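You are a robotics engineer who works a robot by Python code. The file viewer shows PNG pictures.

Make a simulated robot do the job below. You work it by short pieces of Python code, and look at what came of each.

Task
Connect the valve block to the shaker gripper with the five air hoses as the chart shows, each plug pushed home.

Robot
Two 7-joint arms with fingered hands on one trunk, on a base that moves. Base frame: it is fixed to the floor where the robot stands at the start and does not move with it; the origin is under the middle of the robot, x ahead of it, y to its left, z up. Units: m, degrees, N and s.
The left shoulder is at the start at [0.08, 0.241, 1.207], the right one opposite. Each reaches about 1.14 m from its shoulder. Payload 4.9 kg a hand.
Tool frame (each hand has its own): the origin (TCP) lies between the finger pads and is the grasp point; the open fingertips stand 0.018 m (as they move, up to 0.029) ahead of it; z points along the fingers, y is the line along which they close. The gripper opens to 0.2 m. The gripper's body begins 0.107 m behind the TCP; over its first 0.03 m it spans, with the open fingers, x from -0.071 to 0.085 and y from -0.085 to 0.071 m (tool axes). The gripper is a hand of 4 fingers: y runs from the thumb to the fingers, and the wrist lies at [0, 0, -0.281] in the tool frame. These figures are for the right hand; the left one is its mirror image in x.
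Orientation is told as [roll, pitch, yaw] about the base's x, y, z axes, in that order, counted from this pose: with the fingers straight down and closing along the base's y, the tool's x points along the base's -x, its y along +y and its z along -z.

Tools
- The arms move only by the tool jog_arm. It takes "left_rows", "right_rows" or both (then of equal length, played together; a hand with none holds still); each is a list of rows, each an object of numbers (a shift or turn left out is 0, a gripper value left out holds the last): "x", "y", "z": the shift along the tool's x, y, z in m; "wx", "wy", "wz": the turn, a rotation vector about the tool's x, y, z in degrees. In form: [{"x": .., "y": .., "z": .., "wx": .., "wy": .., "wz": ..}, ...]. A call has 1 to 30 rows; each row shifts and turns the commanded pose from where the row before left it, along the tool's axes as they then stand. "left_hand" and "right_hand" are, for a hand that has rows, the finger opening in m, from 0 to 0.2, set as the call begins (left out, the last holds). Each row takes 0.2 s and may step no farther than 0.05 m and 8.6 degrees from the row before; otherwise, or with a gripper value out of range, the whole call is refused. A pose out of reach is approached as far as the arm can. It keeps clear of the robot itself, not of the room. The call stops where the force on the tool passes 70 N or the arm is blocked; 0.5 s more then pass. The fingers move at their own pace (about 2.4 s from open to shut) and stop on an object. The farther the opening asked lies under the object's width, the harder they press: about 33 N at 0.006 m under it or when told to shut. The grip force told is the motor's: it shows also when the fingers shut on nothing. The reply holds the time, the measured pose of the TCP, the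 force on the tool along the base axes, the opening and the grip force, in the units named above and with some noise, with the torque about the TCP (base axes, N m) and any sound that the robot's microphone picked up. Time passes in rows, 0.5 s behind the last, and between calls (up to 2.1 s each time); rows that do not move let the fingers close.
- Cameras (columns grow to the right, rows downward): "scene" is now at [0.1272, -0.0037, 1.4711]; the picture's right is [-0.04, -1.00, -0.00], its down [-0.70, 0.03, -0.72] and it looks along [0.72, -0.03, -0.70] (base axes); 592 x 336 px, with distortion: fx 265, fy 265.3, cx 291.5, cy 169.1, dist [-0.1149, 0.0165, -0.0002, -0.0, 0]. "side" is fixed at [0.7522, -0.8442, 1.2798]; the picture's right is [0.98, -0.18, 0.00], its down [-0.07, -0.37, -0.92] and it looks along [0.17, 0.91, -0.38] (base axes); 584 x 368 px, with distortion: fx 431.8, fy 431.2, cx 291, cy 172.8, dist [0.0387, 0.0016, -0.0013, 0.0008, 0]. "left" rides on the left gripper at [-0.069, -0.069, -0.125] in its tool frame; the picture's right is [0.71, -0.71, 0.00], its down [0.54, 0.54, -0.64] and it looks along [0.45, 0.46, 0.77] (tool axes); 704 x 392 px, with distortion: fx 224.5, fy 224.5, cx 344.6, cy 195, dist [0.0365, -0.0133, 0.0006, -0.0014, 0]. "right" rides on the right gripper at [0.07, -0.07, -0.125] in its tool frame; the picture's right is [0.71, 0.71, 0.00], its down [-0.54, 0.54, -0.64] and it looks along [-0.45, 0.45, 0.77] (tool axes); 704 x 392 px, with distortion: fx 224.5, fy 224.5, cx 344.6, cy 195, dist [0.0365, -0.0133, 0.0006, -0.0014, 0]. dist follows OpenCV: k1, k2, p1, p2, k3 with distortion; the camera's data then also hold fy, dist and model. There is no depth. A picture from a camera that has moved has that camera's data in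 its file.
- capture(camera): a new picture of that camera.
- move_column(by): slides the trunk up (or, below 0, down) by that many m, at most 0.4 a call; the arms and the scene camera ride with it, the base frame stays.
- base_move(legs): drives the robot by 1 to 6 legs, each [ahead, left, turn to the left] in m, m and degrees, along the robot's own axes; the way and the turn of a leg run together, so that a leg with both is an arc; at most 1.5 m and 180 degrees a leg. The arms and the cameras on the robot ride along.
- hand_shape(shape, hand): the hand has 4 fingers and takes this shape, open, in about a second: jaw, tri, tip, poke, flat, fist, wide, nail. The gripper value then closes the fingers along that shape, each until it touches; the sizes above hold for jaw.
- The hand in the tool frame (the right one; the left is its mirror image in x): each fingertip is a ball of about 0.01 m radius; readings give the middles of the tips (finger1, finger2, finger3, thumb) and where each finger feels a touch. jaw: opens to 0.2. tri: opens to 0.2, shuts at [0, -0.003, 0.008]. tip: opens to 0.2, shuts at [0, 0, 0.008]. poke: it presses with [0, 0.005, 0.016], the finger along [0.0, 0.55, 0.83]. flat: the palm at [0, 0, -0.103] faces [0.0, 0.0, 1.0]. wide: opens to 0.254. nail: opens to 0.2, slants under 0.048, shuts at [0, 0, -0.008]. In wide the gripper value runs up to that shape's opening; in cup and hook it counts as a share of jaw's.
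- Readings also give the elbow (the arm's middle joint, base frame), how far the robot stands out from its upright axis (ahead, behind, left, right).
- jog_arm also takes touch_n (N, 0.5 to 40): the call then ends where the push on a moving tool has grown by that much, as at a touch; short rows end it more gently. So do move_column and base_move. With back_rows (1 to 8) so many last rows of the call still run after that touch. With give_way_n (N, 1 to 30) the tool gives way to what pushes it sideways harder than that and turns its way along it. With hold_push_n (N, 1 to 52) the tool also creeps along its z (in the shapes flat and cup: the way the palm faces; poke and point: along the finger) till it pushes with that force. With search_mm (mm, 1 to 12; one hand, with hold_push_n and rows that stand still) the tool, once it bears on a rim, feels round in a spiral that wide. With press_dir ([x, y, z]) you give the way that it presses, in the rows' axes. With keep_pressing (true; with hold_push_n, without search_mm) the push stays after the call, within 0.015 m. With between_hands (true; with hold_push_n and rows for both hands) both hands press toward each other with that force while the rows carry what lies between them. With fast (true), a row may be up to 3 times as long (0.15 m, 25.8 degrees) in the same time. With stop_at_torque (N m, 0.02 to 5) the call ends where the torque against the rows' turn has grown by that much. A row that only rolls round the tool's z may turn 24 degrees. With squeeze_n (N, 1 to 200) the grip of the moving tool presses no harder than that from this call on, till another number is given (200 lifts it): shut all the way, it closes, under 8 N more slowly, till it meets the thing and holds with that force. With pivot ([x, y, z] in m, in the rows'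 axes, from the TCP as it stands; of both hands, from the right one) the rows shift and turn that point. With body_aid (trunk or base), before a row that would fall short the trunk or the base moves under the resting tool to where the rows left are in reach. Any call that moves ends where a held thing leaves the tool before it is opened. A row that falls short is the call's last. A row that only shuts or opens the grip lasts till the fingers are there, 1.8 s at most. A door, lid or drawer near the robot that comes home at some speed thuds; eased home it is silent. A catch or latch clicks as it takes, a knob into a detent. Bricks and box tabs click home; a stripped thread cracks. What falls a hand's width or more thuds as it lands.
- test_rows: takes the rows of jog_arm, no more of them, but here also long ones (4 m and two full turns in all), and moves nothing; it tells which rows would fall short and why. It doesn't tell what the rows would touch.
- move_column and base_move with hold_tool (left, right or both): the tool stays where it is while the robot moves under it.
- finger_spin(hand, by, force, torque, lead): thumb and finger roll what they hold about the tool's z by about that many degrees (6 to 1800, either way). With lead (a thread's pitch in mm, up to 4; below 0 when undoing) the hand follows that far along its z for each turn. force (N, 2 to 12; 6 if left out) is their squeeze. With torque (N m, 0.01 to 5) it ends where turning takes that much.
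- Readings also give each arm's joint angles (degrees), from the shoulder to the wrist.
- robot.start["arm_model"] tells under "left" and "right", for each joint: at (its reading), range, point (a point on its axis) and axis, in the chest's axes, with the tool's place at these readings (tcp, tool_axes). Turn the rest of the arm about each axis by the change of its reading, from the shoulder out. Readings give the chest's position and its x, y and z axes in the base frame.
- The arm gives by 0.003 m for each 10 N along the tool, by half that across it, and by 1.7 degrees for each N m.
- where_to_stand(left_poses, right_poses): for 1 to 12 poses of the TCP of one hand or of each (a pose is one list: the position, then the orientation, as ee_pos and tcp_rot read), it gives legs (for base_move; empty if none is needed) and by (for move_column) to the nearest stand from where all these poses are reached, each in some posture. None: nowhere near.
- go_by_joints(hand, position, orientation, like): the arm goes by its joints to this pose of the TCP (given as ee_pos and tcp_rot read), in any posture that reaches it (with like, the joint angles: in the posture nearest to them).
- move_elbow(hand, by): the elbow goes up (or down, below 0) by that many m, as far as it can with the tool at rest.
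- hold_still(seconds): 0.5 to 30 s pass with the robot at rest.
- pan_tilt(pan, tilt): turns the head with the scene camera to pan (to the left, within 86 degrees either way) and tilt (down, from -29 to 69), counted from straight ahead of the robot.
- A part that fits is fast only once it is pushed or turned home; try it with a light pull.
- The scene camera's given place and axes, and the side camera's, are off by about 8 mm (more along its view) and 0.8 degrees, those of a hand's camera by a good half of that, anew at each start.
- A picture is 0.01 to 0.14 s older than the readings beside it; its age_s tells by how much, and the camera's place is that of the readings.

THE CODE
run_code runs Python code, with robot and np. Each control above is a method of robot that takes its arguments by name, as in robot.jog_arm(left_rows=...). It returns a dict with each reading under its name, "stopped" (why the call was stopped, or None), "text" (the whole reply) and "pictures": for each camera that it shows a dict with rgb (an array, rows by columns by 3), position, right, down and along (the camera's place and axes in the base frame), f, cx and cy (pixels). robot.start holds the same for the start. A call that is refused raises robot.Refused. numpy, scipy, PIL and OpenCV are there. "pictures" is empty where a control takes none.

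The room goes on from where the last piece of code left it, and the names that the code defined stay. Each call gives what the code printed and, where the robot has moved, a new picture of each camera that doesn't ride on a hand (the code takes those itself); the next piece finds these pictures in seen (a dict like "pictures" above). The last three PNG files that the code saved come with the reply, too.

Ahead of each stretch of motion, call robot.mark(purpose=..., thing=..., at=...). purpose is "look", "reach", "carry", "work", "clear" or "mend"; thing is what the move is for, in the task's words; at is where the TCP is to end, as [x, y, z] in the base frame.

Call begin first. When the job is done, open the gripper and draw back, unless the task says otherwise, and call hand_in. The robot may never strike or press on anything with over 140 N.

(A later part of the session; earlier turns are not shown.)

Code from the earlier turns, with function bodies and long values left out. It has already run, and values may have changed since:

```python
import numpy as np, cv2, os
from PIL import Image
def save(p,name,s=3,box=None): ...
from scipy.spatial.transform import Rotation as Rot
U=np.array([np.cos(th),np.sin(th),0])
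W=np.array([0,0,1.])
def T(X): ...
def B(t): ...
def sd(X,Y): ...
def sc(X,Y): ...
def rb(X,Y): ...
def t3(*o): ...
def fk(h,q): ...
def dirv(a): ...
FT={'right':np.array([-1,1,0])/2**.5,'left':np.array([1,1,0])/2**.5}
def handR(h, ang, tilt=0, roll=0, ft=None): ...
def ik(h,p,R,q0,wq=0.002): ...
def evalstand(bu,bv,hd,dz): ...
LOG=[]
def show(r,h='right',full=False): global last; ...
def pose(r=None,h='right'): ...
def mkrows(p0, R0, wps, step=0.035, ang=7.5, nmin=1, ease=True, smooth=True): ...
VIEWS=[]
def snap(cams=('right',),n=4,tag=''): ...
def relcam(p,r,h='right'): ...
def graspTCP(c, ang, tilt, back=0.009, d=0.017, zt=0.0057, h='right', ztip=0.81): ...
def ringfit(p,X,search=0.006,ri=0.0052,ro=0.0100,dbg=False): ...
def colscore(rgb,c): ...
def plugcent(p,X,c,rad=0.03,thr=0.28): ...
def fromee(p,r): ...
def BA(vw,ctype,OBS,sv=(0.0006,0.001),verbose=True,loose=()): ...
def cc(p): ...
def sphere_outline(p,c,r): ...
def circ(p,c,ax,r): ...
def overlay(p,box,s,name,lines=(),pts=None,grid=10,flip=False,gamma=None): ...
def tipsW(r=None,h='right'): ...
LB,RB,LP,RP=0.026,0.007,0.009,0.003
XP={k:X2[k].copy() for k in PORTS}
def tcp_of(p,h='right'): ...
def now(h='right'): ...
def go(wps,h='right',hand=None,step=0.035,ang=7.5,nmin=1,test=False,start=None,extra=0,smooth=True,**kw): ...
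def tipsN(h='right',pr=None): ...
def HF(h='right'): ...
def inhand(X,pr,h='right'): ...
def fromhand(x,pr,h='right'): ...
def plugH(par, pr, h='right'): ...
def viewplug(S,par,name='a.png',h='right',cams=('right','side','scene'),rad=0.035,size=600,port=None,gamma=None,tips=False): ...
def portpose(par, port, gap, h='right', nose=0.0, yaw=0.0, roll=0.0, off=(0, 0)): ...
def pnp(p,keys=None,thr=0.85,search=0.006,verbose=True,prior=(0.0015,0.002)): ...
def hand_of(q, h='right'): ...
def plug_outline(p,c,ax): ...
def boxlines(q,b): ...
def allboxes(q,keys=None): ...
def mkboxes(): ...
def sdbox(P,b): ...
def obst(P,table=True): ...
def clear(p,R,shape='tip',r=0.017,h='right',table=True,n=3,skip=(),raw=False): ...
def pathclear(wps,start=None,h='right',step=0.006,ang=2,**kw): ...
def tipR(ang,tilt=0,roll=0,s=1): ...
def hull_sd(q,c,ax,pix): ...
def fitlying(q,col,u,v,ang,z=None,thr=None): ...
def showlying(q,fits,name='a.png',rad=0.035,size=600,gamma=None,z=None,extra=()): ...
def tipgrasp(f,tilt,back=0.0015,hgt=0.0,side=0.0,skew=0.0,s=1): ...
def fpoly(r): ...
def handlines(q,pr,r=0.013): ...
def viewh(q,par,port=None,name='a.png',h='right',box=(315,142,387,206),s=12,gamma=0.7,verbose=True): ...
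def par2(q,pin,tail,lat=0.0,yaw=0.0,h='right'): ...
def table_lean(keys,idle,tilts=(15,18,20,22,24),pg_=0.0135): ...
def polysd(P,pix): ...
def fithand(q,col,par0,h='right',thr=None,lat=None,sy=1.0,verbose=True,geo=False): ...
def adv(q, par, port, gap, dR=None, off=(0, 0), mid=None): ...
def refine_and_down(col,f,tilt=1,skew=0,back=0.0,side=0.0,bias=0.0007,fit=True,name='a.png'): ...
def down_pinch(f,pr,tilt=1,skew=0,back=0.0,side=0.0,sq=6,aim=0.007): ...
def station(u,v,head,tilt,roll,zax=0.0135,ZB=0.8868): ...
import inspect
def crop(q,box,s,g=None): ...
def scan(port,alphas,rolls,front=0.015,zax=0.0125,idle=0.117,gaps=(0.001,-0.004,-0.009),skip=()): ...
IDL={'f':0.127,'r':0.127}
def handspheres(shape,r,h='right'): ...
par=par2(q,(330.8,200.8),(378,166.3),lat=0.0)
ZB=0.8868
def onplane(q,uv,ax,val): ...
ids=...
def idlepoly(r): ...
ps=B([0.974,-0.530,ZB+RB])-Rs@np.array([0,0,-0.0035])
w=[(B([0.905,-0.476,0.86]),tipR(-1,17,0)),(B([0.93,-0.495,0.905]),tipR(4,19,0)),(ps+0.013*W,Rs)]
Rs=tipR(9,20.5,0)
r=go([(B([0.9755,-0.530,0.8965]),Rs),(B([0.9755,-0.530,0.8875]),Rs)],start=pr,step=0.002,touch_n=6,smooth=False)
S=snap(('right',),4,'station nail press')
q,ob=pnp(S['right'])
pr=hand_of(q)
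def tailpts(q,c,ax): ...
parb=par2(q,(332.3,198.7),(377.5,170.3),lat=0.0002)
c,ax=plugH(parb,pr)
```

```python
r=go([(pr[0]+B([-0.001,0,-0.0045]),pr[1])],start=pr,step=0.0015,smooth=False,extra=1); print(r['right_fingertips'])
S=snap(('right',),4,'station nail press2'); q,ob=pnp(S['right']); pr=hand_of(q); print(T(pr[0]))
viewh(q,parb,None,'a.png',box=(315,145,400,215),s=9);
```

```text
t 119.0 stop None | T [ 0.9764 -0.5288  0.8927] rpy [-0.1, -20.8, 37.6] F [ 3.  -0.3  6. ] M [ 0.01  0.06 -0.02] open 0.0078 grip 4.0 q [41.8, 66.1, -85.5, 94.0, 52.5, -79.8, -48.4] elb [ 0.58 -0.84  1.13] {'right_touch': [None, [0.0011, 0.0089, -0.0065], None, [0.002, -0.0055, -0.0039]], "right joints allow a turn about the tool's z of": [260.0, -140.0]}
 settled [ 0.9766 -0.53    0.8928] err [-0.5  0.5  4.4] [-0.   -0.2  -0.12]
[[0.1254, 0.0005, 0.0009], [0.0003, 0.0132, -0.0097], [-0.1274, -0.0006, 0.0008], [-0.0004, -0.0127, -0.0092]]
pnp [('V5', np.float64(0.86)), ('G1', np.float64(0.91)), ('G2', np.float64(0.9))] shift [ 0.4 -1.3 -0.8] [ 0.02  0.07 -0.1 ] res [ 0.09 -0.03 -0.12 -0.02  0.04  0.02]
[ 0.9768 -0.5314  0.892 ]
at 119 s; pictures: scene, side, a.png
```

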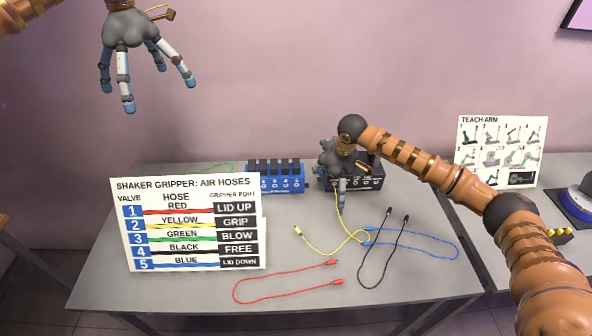

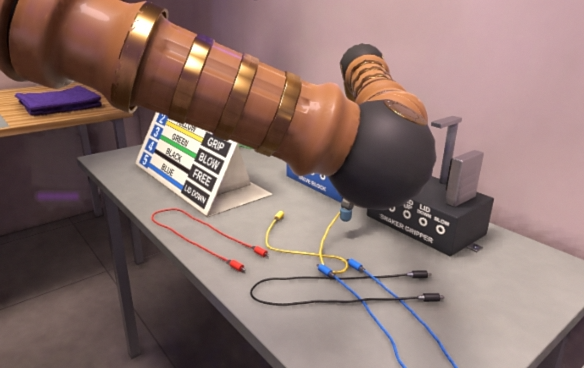

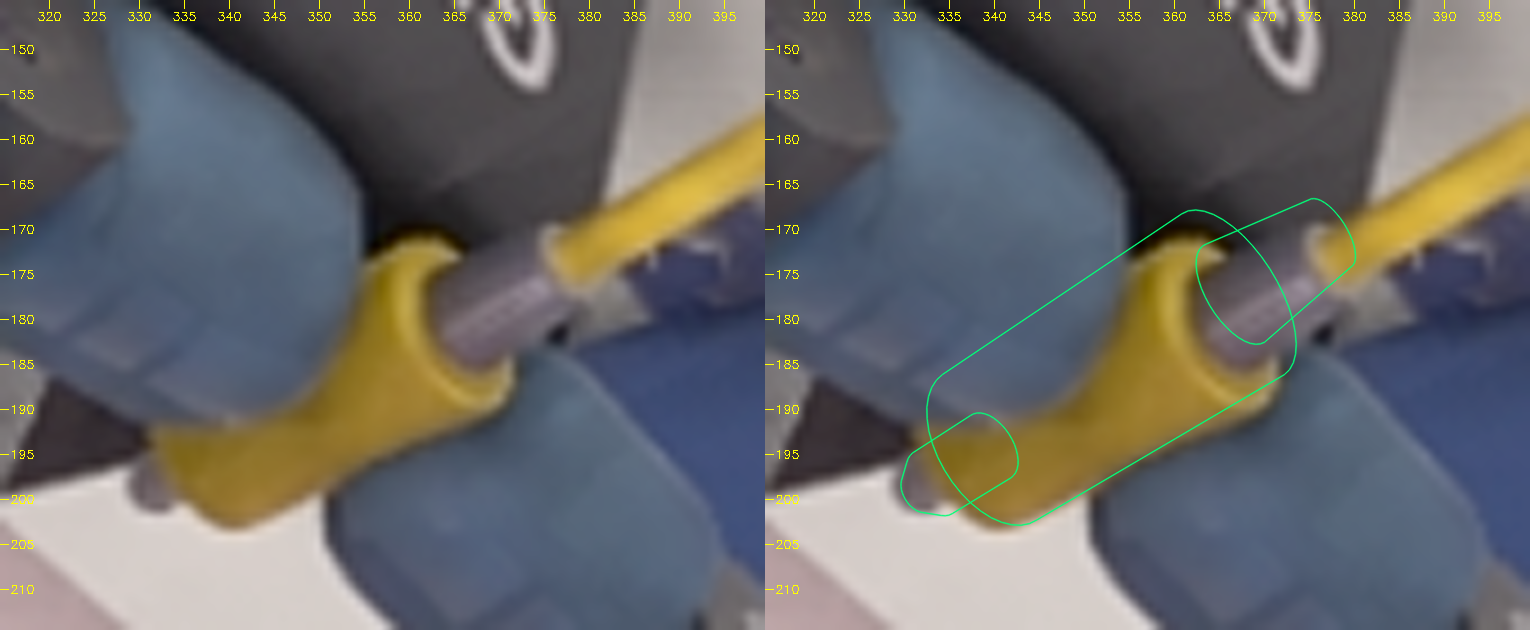

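```python
def rot_about(pr,pt,axis,deg):
    Rr=Rot.from_rotvec(np.array(axis)*np.radians(deg)).as_matrix(); return pt+Rr@(pr[0]-pt),Rr@pr[1]
lft=dirv(99)
piv=B([0.970,-0.532,ZB])
p2,R2=rot_about(pr,piv,lft,-5.5); print(np.degrees(np.arccos(-R2[2,2])))
r=go([(p2,R2),(p2+B([-0.004,0,0.008]),R2)],start=pr,step=0.004,ang=2,smooth=False); print(r['right_fingertips'])
S=snap(('right',),4,'station nail after'); q,ob=pnp(S['right']); pr=hand_of(q); print(T(pr[0]))
viewh(q,parb,None,'a.png',box=(315,145,400,215),s=9);
```

```text
26.322062252436098
t 120.6 stop None | T [ 0.973  -0.5298  0.8989] rpy [0.2, -25.9, 37.7] F [-0.4 -0.   0.1] M [0.   0.02 0.  ] open 0.0072 grip 3.8 q [44.8, 64.7, -86.6, 98.9, 47.5, -77.6, -46.2] elb [ 0.56 -0.85  1.12] {'right_touch': [None, [0.001, 0.0078, -0.0078], None, [0.0, -0.0063, -0.0077]], "right joints allow a turn about the tool's z of": [260.0, -160.0]}
 settled [ 0.9709 -0.531   0.8986] err [-1.4  0.5 -2. ] [ 0.1   0.47 -0.04]
[[0.1254, 0.0005, 0.0009], [0.001, 0.0131, -0.0076], [-0.1274, -0.0006, 0.0008], [0.0007, -0.0125, -0.0082]]
pnp [('V4', np.float64(0.85)), ('V5', np.float64(0.9)), ('G1', np.float64(0.93)), ('G2', np.float64(0.92))] shift [ 1.6 -1.1 -0.6] [-0.    0.07 -0.09] res [ 0.01  0.05  0.09 -0.08 -0.15 -0.03  0.06  0.04]
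[ 0.9723 -0.532   0.898 ]
at 121 s; pictures: scene, side, a.png
```

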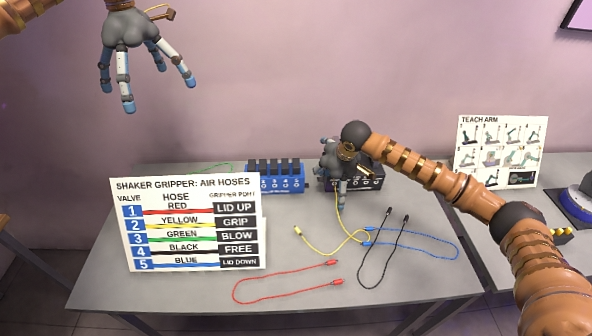

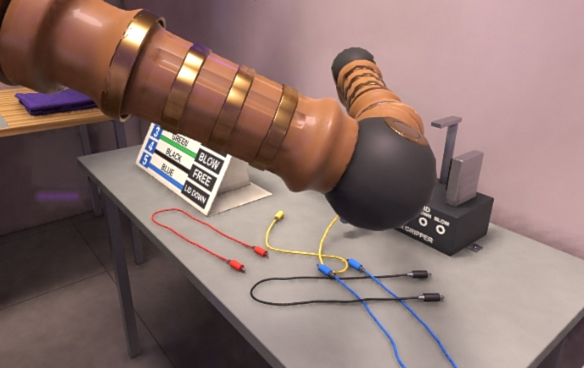

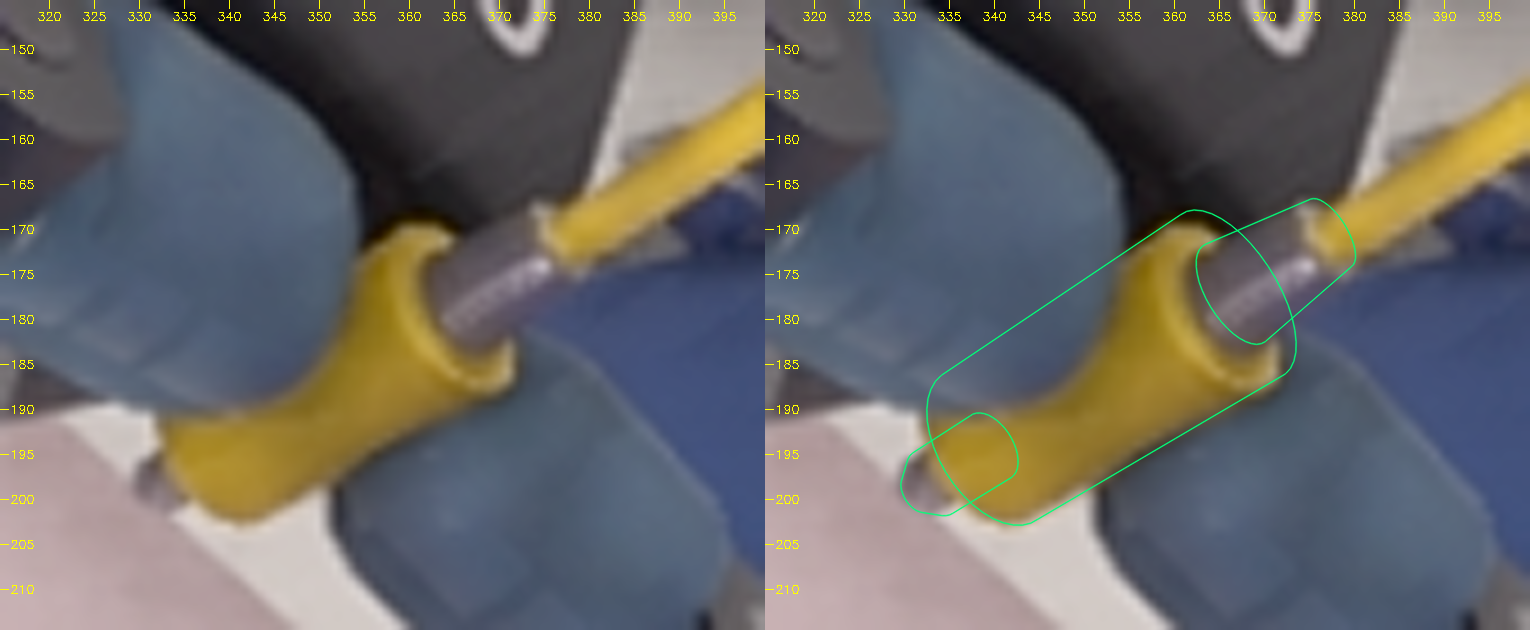

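```python
par=par2(q,(332.3,198.4),(377.5,170.5),lat=0.0)
def idlepoly(r):
    # r: radial place of the tip (<=0.146); above that, r-0.146 is read as a swing of the base joint in units of 100 deg
    RR=[0.116,0.127,0.146]; J2=np.array([[0.0938,-0.0564],[0.0984,-0.0596],[0.0986,-0.0603]]); J3=np.array([[0.110,-0.017],[0.1177,-0.022],[0.128,-0.028]]); TP=np.array([[0.116,0.007],[0.127,0.0],[0.146,-0.013]])
    sw=0
    if isinstance(r,tuple): r,sw=r
    g=lambda A:[np.interp(r,RR,A[:,0]),np.interp(r,RR,A[:,1])]
    b=np.array([0.055,-0.112]); P=np.array([g(J2),g(J3),g(TP)])-b; a=np.radians(sw)
    return np.vstack([b,P@np.array([[np.cos(a),-np.sin(a)],[np.sin(a),np.cos(a)]])+b])
def swing(p,R,key='f',r0=0.127,obs=('base','valve','sol','table','foot')):
    nm='f-x' if (key=='f')==(FT['right'][0]<0) else 'f+x'
    for sw in np.arange(0,60,1.0):
        IDL[key]=(r0,sw); S_,N=handspheres('nail',0.0135); m=np.array([n.startswith(nm) for n in N]); P_=T(S_[m,:3]@R.T+p)
        if min((d-S_[m,3]).min() for k,d in obst(P_).items() if k.startswith(obs))>0: break
    return sw
def report(p,R):
    a,b=swing(p,R,'f'),swing(p,R,'r')
    S_,N=handspheres('nail',0.0135); P_=T(S_[:,:3]@R.T+p); out=[]
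    for k,d in obst(P_).items():
        d=d-S_[:,3]
        for j,nm in enumerate(N):
            if nm[1:3] in('-x','+x') and k.startswith(('base','valve','sol','table','foot')): d[j]=1
        i=d.argmin(); out.append((round(float(d[i])*1000,1),k,N[i]))
    out.sort(); IDL.update(f=0.127,r=0.127); return 'swing f %d r %d'%(a,b),out[:4]
for nose,roll,yaw in [(0,-18,2),(3,-18,2),(3,-20,1),(5,-20,1),(3,-15,2)]:
    for g in (0.002,-0.009):
        print(nose,roll,yaw,g,report(*portpose(par,XP['G1'],g,nose=nose,yaw=yaw,roll=roll)))
```

```text
len 43.1 par [12.2  0.   0.7] [  0.  -10.2]
0 -18 2 0.002 ('swing f 19 r 0', [(8.9, 'jawL', 'f-x1'), (11.3, 'base', 'th1'), (28.9, 'padL', 'palm'), (34.3, 'table', 'f+y1')])
0 -18 2 -0.009 ('swing f 19 r 0', [(0.3, 'base', 'th1'), (6.7, 'jawL', 'palm'), (19.9, 'padL', 'palm'), (30.3, 'valve', 'f+y0')])
3 -18 2 0.002 ('swing f 16 r 0', [(7.6, 'jawL', 'f-x2'), (11.7, 'base', 'th1'), (28.8, 'padL', 'f-x2'), (33.0, 'table', 'f+y1')])
3 -18 2 -0.009 ('swing f 16 r 0', [(0.7, 'base', 'th1'), (9.7, 'jawL', 'f-x1'), (24.6, 'padL', 'palm'), (32.3, 'valve', 'f+y0')])
3 -20 1 0.002 ('swing f 16 r 0', [(7.9, 'jawL', 'f-x2'), (12.3, 'base', 'th2'), (29.1, 'padL', 'f-x2'), (31.6, 'table', 'f+y1')])
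3 -20 1 -0.009 ('swing f 16 r 0', [(1.3, 'base', 'th2'), (10.4, 'jawL', 'f-x1'), (27.6, 'padL', 'palm'), (30.5, 'valve', 'f+y0')])
5 -20 1 0.002 ('swing f 14 r 0', [(6.9, 'jawL', 'f-x2'), (12.4, 'base', 'th2'), (28.2, 'padL', 'f-x2'), (30.8, 'table', 'f+y1')])
5 -20 1 -0.009 ('swing f 14 r 0', [(1.4, 'base', 'th2'), (9.6, 'jawL', 'f-x1'), (30.7, 'padL', 'f-x2'), (30.8, 'table', 'f+y1')])
3 -15 2 0.002 ('swing f 15 r 0', [(3.8, 'jawL', 'f-x2'), (11.7, 'base', 'th1'), (24.9, 'padL', 'f-x2'), (34.9, 'table', 'f+y1')])
3 -15 2 -0.009 ('swing f 15 r 0', [(0.7, 'base', 'th1'), (5.5, 'jawL', 'f-x1'), (21.5, 'padL', 'palm'), (33.1, 'valve', 'f+y0')])
at 121 s; pictures: none, as the robot has not moved
```

```python
KW=dict(nose=0.5,yaw=1.0,roll=-18)
upv=Rot.from_rotvec(U*np.radians(KW['roll'])).as_matrix()@W; print(T(upv))
def PP(g,hh=0.0,port='G1'):
    p_,R_=portpose(par,XP[port],g,**KW); return p_+hh*upv,R_
w=[(B([0.945,-0.531,0.903]),tipR(6,19,-8)),PP(0.006,0.046),PP(0.004,0.032)]
print(pathclear(w,start=pr,shape='nail',r=0.0135))
w2=[PP(0.016,0.018),PP(0.021,0.004),PP(0.017,-0.001)]
for x in w[1:]+w2: print(T(x[0]),report(*x))
robot.mark(purpose='carry',thing='yellow hose plug to GRIP',at=[float(x) for x in PP(-0.009)[0]])
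r=go(w,start=pr,step=0.015,ang=6); print(r['right_fingertips'])
```

```text
[0.     0.309  0.9511]
[(-0.1, 'base', 'f-x2', 1.0), (1.3, 'jawL', 'f-x2', 1.0), (22.5, 'padL', 'th1', 0.06), (31.3, 'valve', 'f+y0', 1.0), (39.9, 'table', 'f+x2', 0.06)]
[ 0.9363 -0.5344  0.8874] ('swing f 0 r 0', [(5.6, 'jawL', 'f-x2'), (17.0, 'base', 'f+y2'), (26.6, 'padL', 'f-x2'), (34.9, 'valve', 'f+y0')])
[ 0.9383 -0.5387  0.8741] ('swing f 1 r 0', [(1.8, 'jawL', 'f-x2'), (14.1, 'base', 'th2'), (24.2, 'padL', 'f-x2'), (31.3, 'valve', 'f+y0')])
[ 0.9263 -0.5431  0.8608] ('swing f 9 r 0', [(2.0, 'jawL', 'f-x2'), (24.5, 'padL', 'f-x2'), (26.0, 'base', 'th1'), (42.8, 'valve', 'f+y0')])
[ 0.9213 -0.5474  0.8474] ('swing f 16 r 0', [(2.0, 'jawL', 'f-x2'), (24.7, 'padL', 'f-x2'), (31.0, 'base', 'th1'), (37.7, 'table', 'f+y1')])
[ 0.9253 -0.5489  0.8427] ('swing f 19 r 0', [(3.8, 'jawL', 'f-x2'), (25.3, 'padL', 'f-x2'), (27.0, 'base', 'th1'), (33.0, 'table', 'f+y1')])
t 122.4 stop None | T [ 0.9407 -0.5362  0.8772] rpy [-18.2, -10.1, 32.6] F [-0.7  0.   0.1] M [ 0.   -0.1   0.02] open 0.0066 grip 4.1 q [31.6, 69.9, -89.7, 89.1, 50.8, -98.4, -36.5] elb [ 0.63 -0.78  1.16] {'right_touch': [None, [0.0001, 0.0081, -0.0073], [-0.1252, 0.0033, 0.0072], [0.0, -0.0052, -0.0055]], "right joints allow a turn about the tool's z of": [260.0, -140.0]}
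 settled [ 0.9375 -0.5371  0.8763] err [-0.7  1.7  2.2] [ 0.15 -0.23  0.08]
[[0.1254, 0.0005, 0.0009], [0.0003, 0.0142, -0.0071], [-0.1287, -0.0002, -0.0006], [0.0007, -0.0125, -0.0082]]
at 122 s; pictures: scene, side
```

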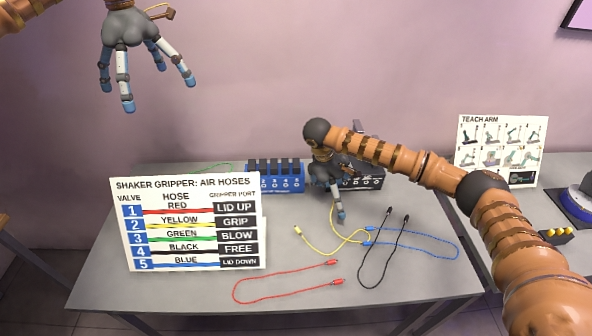

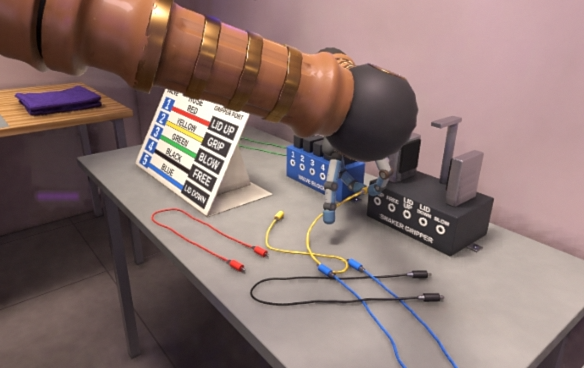

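```python
w2=[PP(0.016,0.018),PP(0.021,0.004),PP(0.018,-0.002),PP(0.008,-0.0025)]
r=go(w2,start=w[-1],step=0.005,touch_n=14,extra=2); print(r['right_fingertips'])
S=snap(('right','side'),4,'G1 pre nail'); q,ob=pnp(S['right']); pr=hand_of(q); print(T(pr[0]))
viewh(q,par,XP['G1'],'a.png',box=(300,145,400,225),s=8); Image.fromarray(crop(S['side'],(340,165,420,225),14)).save('b.png')
```

```text
t 125.4 stop None | T [ 0.934  -0.5449  0.8462] rpy [-18.2, -12.9, 32.7] F [-4.5  1.2 11. ] M [ 0.12 -1.73  0.16] open 0.0071 grip 4.3 q [33.9, 67.4, -92.1, 90.8, 46.2, -95.5, -35.1] elb [ 0.61 -0.79  1.14] {'left_mean force': [-0.64, 0.17, 0.76], 'right_mean force': [-4.16, -1.67, 10.73], 'right_touch': [None, [-0.0006, 0.0081, -0.0066], [-0.1475, -0.0006, -0.0116], [0.0001, -0.0062, -0.0067]], "right joints allow a turn about the tool's z of": [250.0, -150.0]}
 settled [ 0.9336 -0.5449  0.8469] err [-0.6  4.5  5.7] [ 0.29 -3.03  0.06]
[[0.1254, 0.0005, 0.0009], [0.0004, 0.0134, -0.0081], [-0.1493, -0.0016, -0.0177], [0.0007, -0.0125, -0.0082]]
pnp [('G4', np.float64(0.87))] shift [-0.8 -0.  -0.8] [0.01 0.01 0.01] res [ 0.01 -0.  ]
[ 0.9328 -0.5449  0.8461]
tip-port (u,v,z) mm [-9.6  3.8  3.6] axis yaw 1.2 pitch 3.2
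at 125 s; pictures: scene, side, a.png, b.png
```

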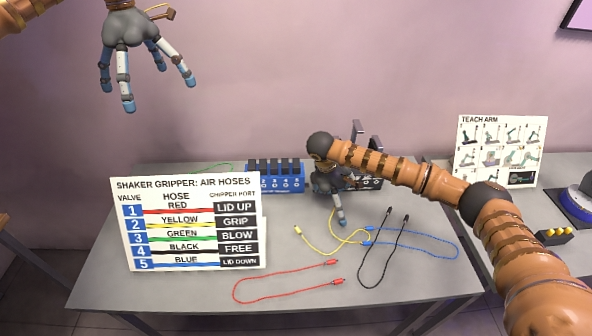

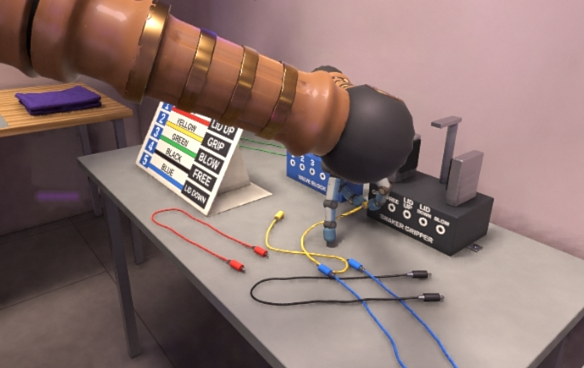

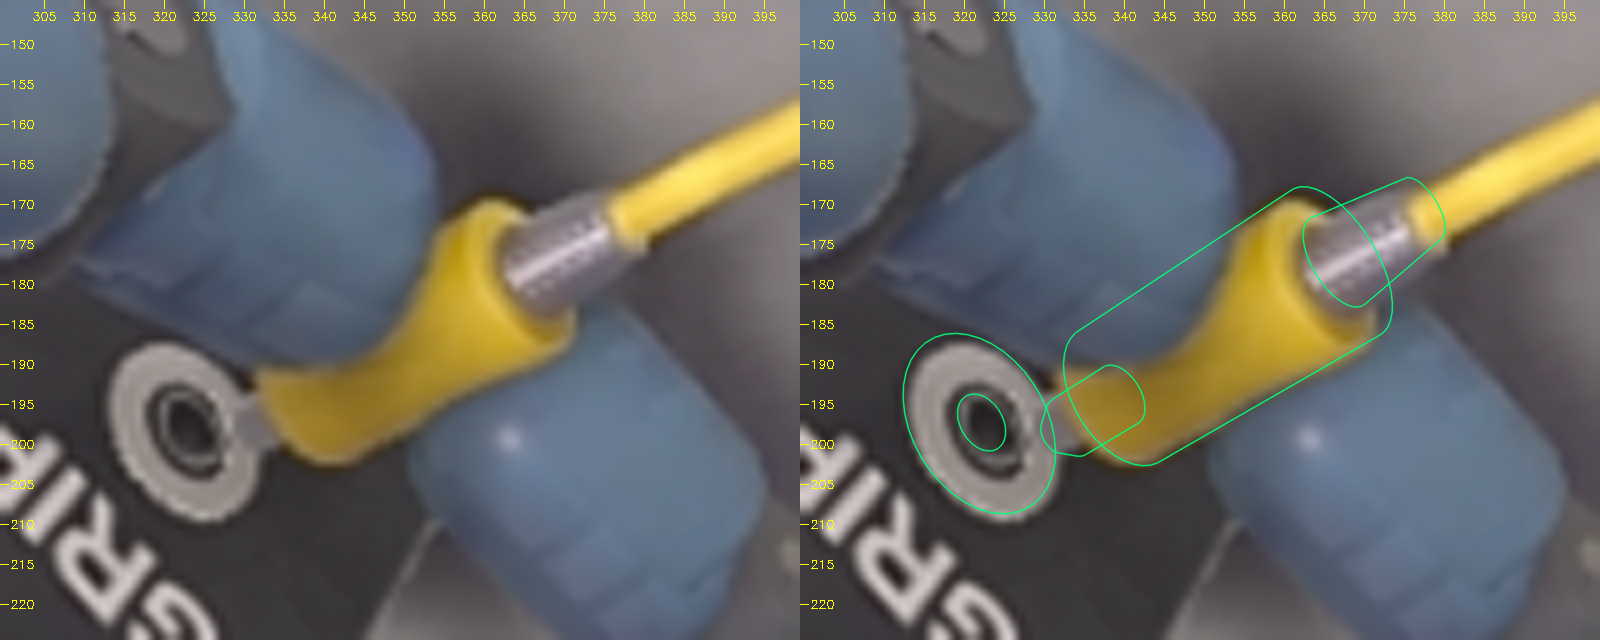

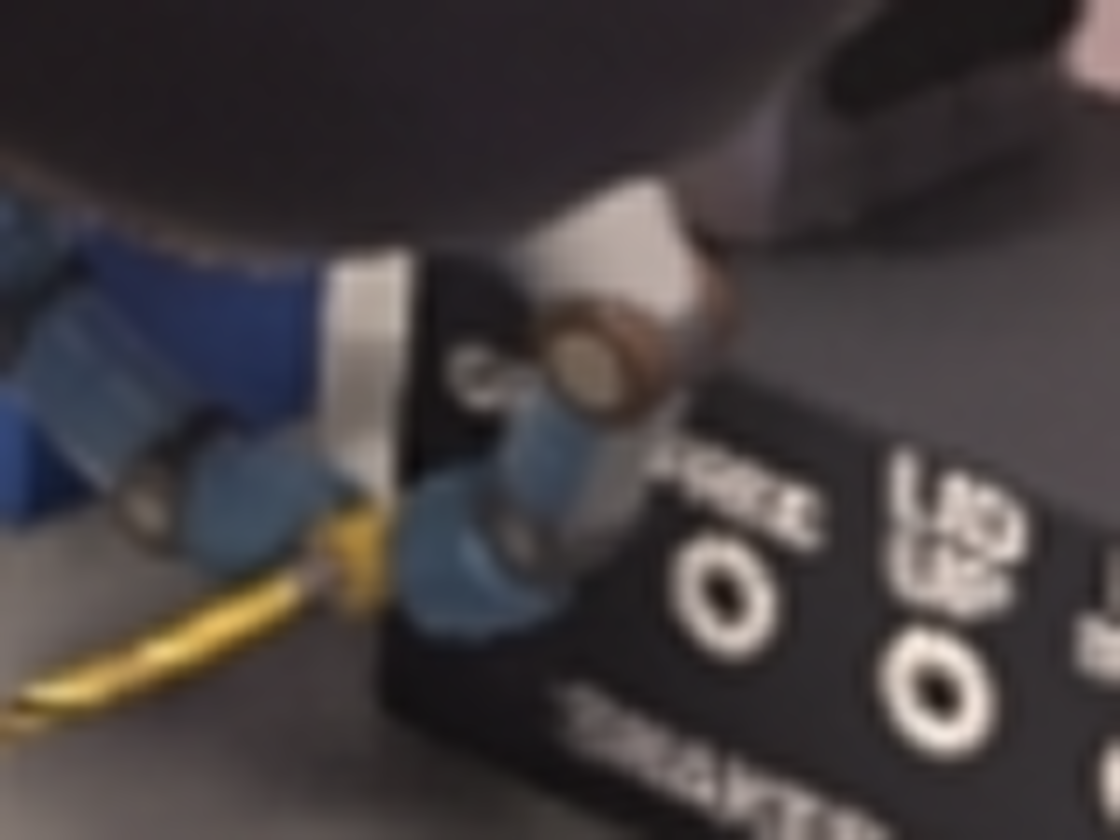

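```python
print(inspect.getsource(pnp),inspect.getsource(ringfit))
q,ob=pnp(S['right'],thr=0.7); pr=hand_of(q)
par=par2(q,(331.8,198.1),(377.8,171.0),lat=0.0)
viewh(q,par,XP['G1'],'a.png',box=(300,145,400,225),s=8); save(S['right'],'b.png',2)
```

```text
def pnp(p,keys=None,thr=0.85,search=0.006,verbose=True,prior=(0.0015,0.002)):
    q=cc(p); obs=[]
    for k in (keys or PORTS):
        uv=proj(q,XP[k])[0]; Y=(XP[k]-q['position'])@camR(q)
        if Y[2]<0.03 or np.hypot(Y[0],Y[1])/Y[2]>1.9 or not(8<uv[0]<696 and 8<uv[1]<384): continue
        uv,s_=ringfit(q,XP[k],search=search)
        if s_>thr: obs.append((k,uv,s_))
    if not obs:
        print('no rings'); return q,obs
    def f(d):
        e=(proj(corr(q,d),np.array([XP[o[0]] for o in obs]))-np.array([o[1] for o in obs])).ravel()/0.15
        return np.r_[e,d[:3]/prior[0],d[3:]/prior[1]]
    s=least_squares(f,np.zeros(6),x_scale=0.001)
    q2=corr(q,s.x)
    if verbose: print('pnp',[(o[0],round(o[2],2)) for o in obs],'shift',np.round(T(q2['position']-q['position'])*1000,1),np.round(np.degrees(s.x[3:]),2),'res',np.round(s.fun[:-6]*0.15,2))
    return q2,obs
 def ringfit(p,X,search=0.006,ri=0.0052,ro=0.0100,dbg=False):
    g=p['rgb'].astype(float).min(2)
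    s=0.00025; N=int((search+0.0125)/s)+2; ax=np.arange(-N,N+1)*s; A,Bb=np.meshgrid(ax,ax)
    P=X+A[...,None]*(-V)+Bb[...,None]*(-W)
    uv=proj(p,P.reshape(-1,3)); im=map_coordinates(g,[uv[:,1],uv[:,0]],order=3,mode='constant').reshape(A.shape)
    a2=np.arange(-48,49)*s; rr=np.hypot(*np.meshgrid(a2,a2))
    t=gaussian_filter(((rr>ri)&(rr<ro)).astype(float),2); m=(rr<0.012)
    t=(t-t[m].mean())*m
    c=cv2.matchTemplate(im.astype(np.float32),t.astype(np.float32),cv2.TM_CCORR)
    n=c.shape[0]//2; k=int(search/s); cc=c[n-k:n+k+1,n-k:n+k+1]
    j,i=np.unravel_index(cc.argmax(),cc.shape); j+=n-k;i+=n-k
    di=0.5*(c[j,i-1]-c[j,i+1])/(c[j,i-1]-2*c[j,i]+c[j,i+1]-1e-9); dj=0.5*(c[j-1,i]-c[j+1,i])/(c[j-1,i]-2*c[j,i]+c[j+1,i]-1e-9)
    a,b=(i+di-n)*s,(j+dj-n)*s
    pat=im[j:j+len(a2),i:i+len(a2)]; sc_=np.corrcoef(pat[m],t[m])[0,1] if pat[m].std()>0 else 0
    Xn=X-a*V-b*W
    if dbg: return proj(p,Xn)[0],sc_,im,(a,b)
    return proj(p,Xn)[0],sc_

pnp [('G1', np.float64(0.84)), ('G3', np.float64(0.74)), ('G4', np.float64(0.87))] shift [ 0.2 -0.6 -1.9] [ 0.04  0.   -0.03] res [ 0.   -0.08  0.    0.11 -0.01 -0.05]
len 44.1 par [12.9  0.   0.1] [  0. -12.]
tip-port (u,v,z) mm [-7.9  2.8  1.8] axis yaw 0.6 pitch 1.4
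at 125 s; pictures: a.png, b.png
```

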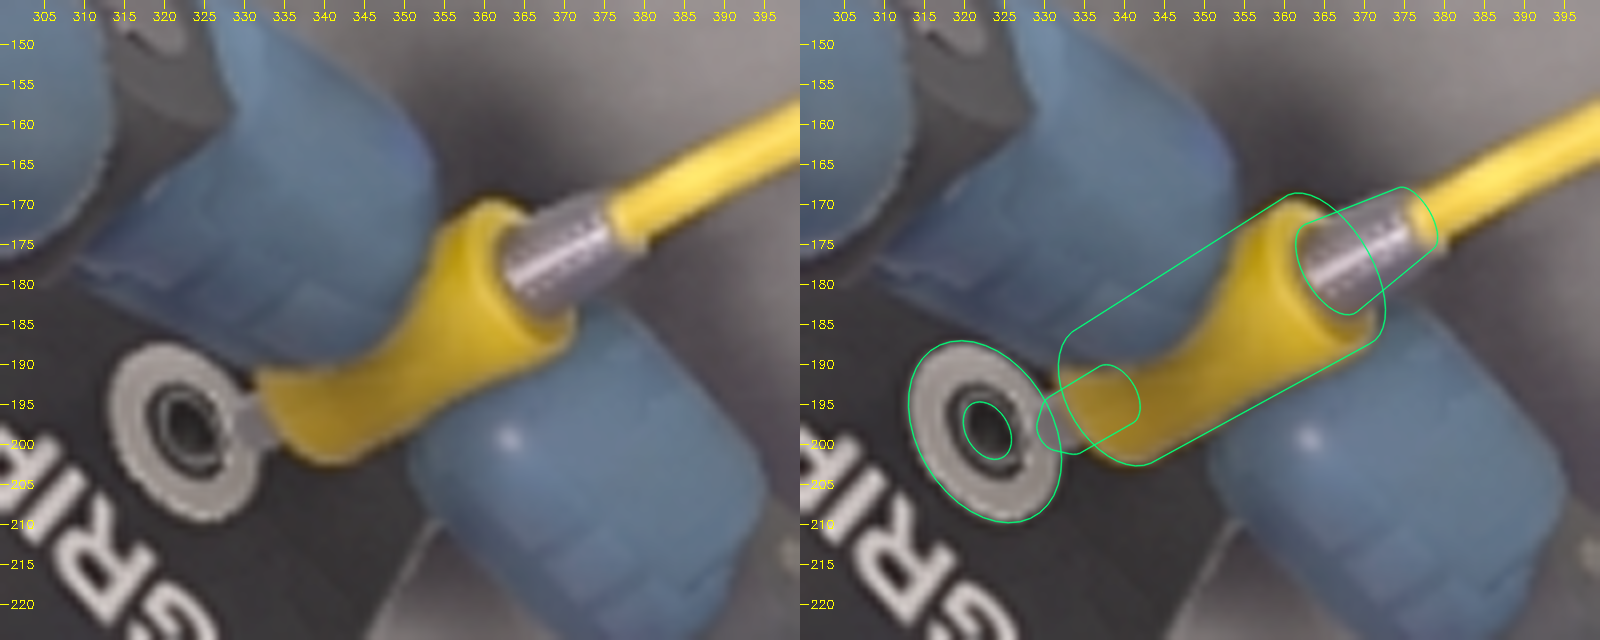

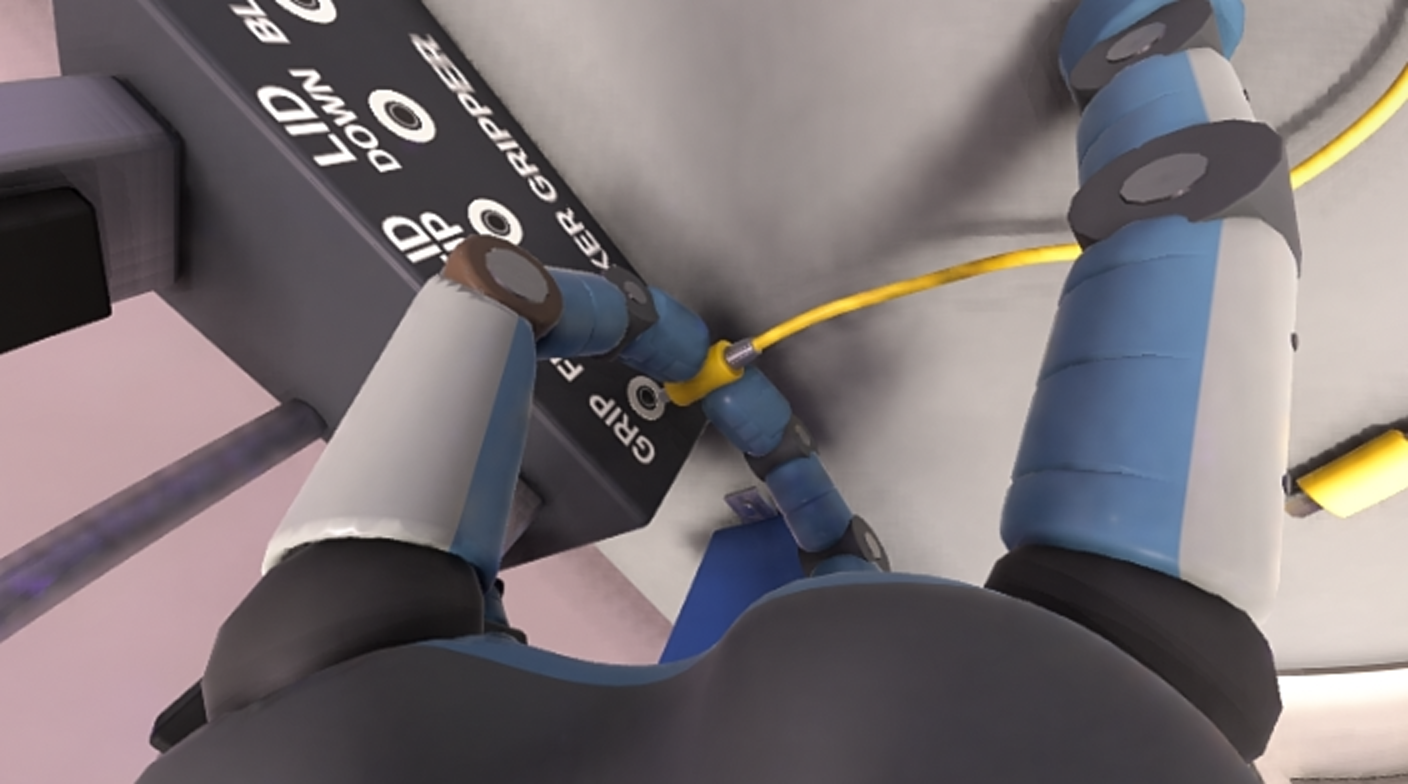

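```python
def nudge(d,rot=(0,0,0),n=2,R=None,h='right',extra=0,back=None,**kw):
    R=now(h)[1] if R is None else R
    t=R.T@B(np.array(d,float)/1000)/n; wv=R.T@B(np.array(rot,float))/n
    rows=[dict(x=float(t[0]),y=float(t[1]),z=float(t[2]),wx=float(wv[0]),wy=float(wv[1]),wz=float(wv[2]))]*n+[dict(x=0.0)]*extra
    r=robot.jog_arm(**{h+'_rows':rows},**kw); brief(r,h); return r
def brief(r,h='right'):
    global last
    last=r; LOG.append(r)
    mm=lambda a:None if a is None else np.round(np.array(a)*1000,1).tolist()
    F=r.get(h+'_mean force',r[h+'_force'])
    print('t',r['time_s'],'T',np.round(T(r[h+'_ee_pos']),4),r[h+'_tcp_rot'],'F',np.round(T(F),1),'M',np.round(T(r[h+'_moment']),2),'open',r[h+'_opening'],'grip',r[h+'_gripper_force'],'stop',r['stopped'],'heard',r.get('heard'))
    print('   touch',[mm(t) for t in r.get(h+'_touch',[])],'tips',[mm(t) for t in r[h+'_fingertips']])
    for l in r['text'].split('\n'):
        if not l.startswith(('left','right','time_s','trunk','robot x','stands','chest','head','stopped','heard')): print('   >',l)
def look(port,par,tag='',thr=0.7,box=(300,145,400,225),s=8,keys=None,name='a.png'):
    S=snap(('right',),4,tag); q,ob=pnp(S['right'],thr=thr,keys=keys,search=0.004)
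    viewh(q,par,XP[port],name,box=box,s=s); return q
Rc=PP(0)[1]
robot.mark(purpose='work',thing='yellow hose plug into GRIP',at=[float(x) for x in PP(-0.009)[0]])
r=nudge((5,-2.8,-2.2),rot=(0,-0.8,0),n=3,R=Rc,extra=2)
q=look('G1',par,'G1 near')
```

```text
t 126.6 T [ 0.9389 -0.5475  0.8444] [-18.2, -13.7, 32.8] F [-3.9  1.4  9.5] M [ 0.1  -1.6   0.24] open 0.0071 grip 4.2 stop None heard None
   touch [None, [1.1, 8.0, -6.8], [-147.1, 0.3, -10.9], [-0.6, -5.2, -7.4]] tips [[125.4, 0.5, 0.9], [0.4, 13.4, -8.1], [-149.3, -2.0, -17.0], [0.7, -12.5, -8.2]]
pnp [('G1', np.float64(0.71)), ('G3', np.float64(0.88)), ('G4', np.float64(0.88))] shift [ 1.  -1.1 -1. ] [ 0.03  0.   -0.1 ] res [ 0.03 -0.06  0.01  0.01 -0.04  0.04]
tip-port (u,v,z) mm [-2.6  1.   0.8] axis yaw 0.8 pitch 2.2
at 127 s; pictures: scene, side, a.png
```

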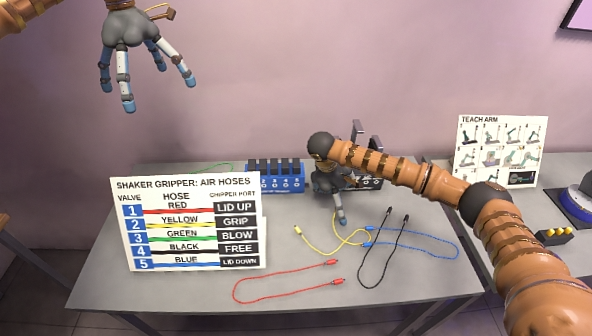

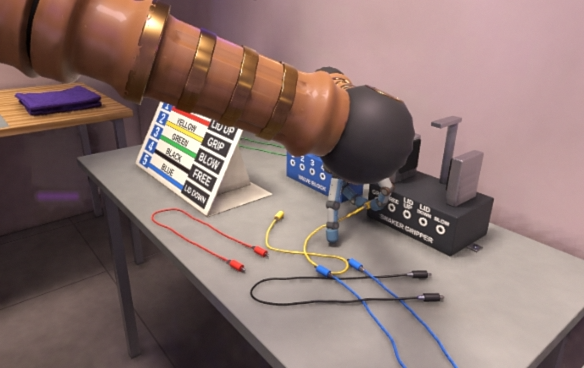

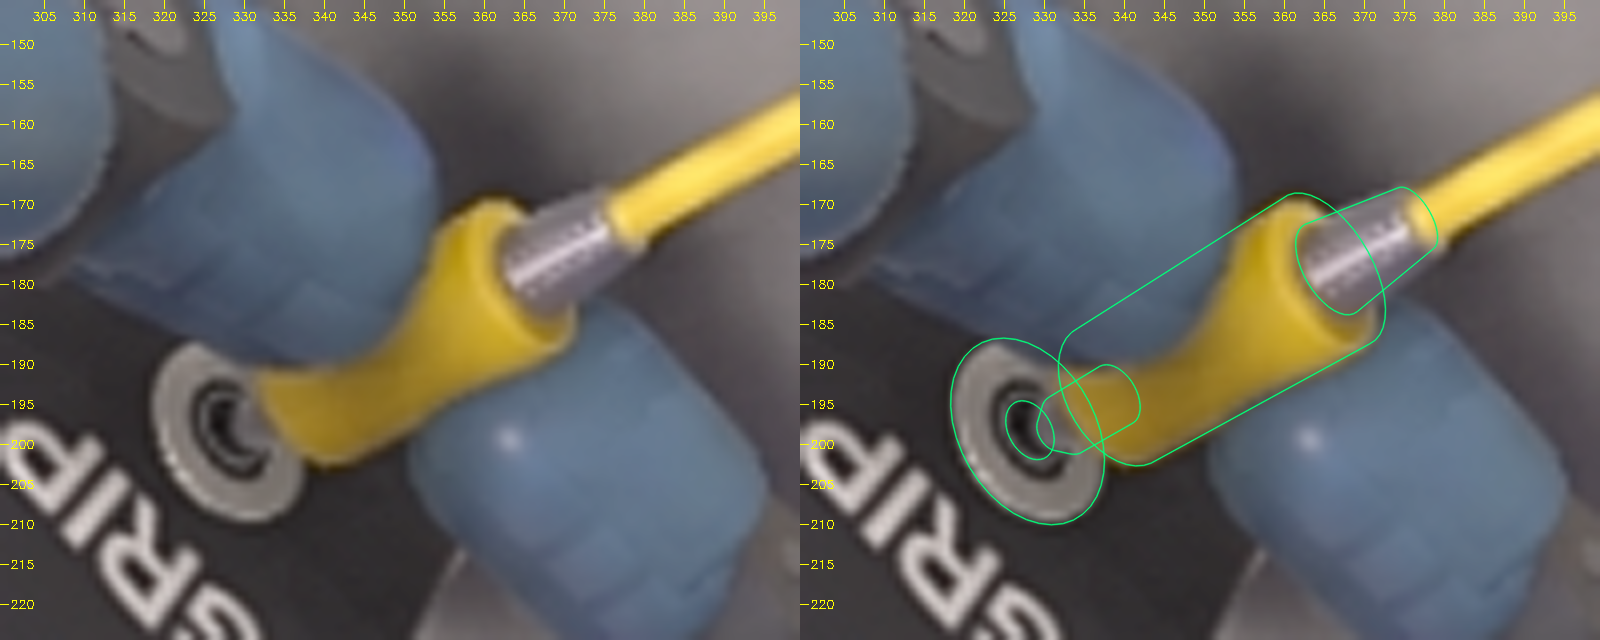

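```python
def seq(segs,R=None,h='right',extra=0,**kw):
    R=now(h)[1] if R is None else R; rows=[]
    for sg in segs:
        d,n=sg[0],sg[1]; rot=sg[2] if len(sg)>2 else (0,0,0)
        t=R.T@B(np.array(d,float)/1000)/n; wv=R.T@B(np.array(rot,float))/n
        rows+=[dict(x=float(t[0]),y=float(t[1]),z=float(t[2]),wx=float(wv[0]),wy=float(wv[1]),wz=float(wv[2]))]*n
        R=Rot.from_rotvec(B(np.array(rot,float)),degrees=True).as_matrix()@R
    r=robot.jog_arm(**{h+'_rows':rows+[dict(x=0.0)]*extra},**kw); brief(r,h); return r
r=seq([((1.2,-1.2,-1.2),2),((5.4,-0.2,-0.1),4)],R=Rc,extra=2)
q=look('G1',par,'G1 in4')
```

```text
t 130.0 T [ 0.9444 -0.5485  0.8441] [-18.2, -13.8, 33.1] F [-7.1  1.4 11.3] M [ 0.06 -1.83  0.34] open 0.008 grip 4.0 stop None heard None
   touch [None, [0.8, 8.3, -7.0], [-147.7, -1.1, -12.2], [0.5, -5.6, -7.2]] tips [[125.4, 0.5, 0.9], [1.5, 14.3, -7.0], [-149.8, -2.8, -18.4], [0.5, -13.2, -9.4]]
pnp [('G3', np.float64(0.89)), ('G4', np.float64(0.89))] shift [ 1.1  0.1 -0.6] [-0.01  0.01 -0.02] res [ 0.   -0.04 -0.01  0.04]
tip-port (u,v,z) mm [ 1.6 -0.7  0.3] axis yaw 1.0 pitch 2.5
at 130 s; pictures: scene, side, a.png
```

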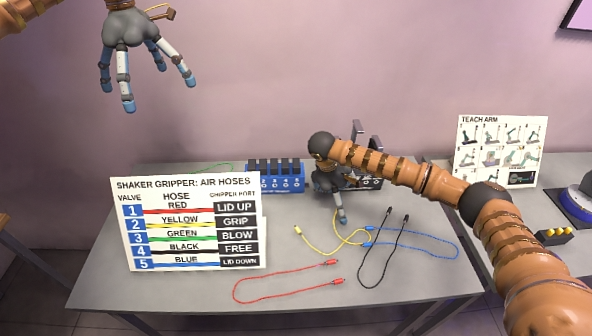

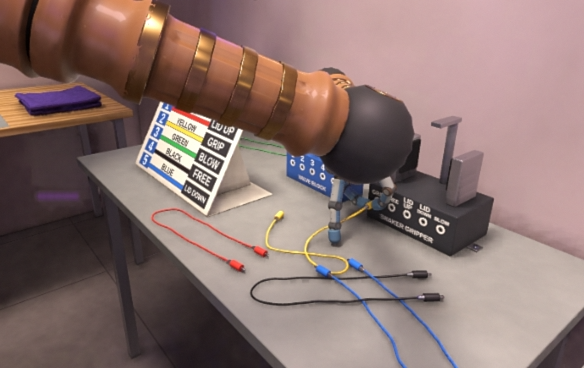

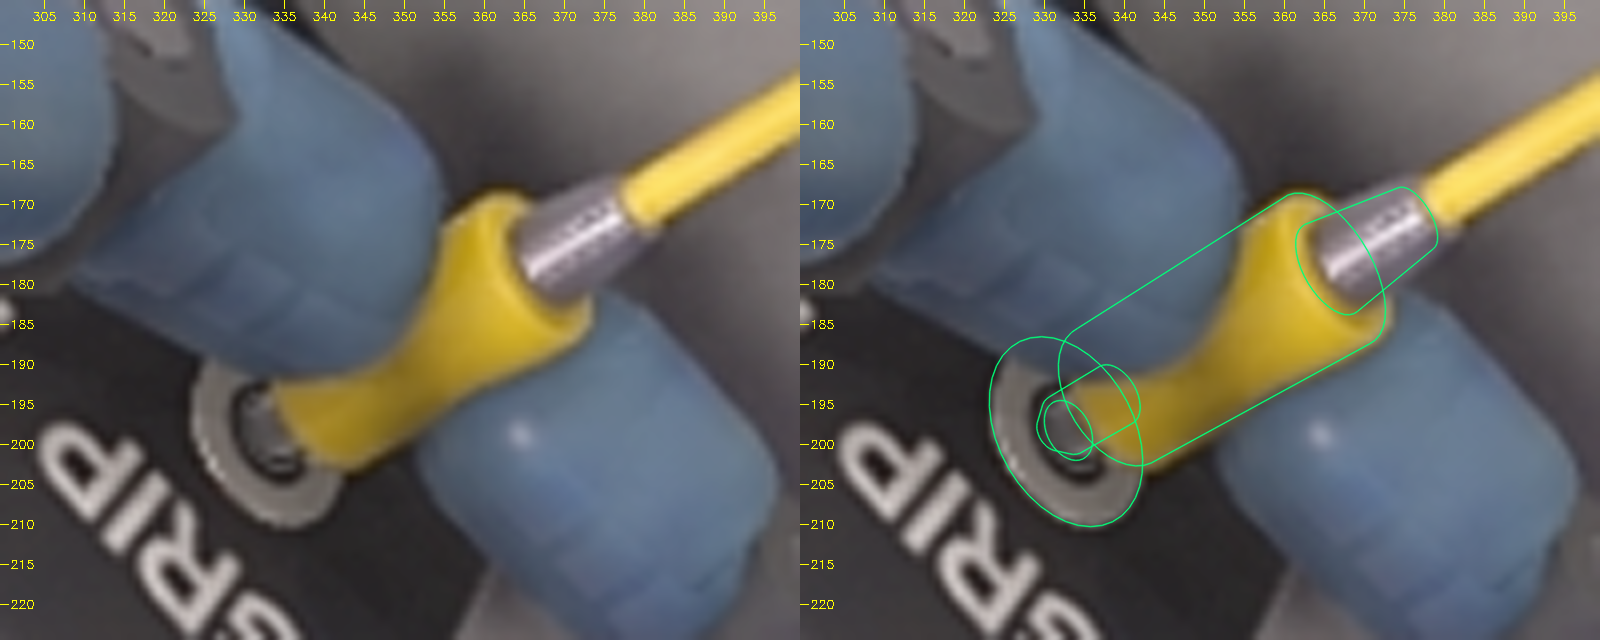

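```python
Sa=snap(('right',),12,'G1 in4 hi')
r=seq([((3,0.2,-0.3),3)],R=Rc,extra=2)
Sb=snap(('right',),12,'G1 in7 hi'); q,ob=pnp(Sb['right'],thr=0.7,keys=['G3','G4','G5']); viewh(q,par,XP['G1'],'b.png',box=(300,145,400,225),s=8)
bx=(315,178,360,218)
Image.fromarray(np.hstack([overlay(cc(x['right']),bx,17,None,[],grid=5,gamma=0.6) for x in (Sa,Sb)])).save('a.png')
```

```text
t 132.8 T [ 0.9479 -0.5482  0.8433] [-18.1, -14.0, 32.9] F [-7.7  1.2 11.8] M [ 0.08 -1.81  0.28] open 0.007 grip 4.1 stop None heard None
   touch [None, [-1.8, 6.8, -3.6], [-148.0, 0.0, -12.2], [0.3, -5.7, -4.5]] tips [[125.4, 0.5, 0.9], [0.1, 12.9, -8.1], [-149.8, -2.8, -18.4], [-0.3, -11.8, -9.4]]
pnp [('G3', np.float64(0.86)), ('G4', np.float64(0.86))] shift [-0.2 -0.9 -1.9] [0.01 0.02 0.01] res [-0.02 -0.04  0.02  0.02]
tip-port (u,v,z) mm [ 5.6 -0.3 -0.3] axis yaw 0.8 pitch 2.5
at 133 s; pictures: scene, side, b.png, a.png
```

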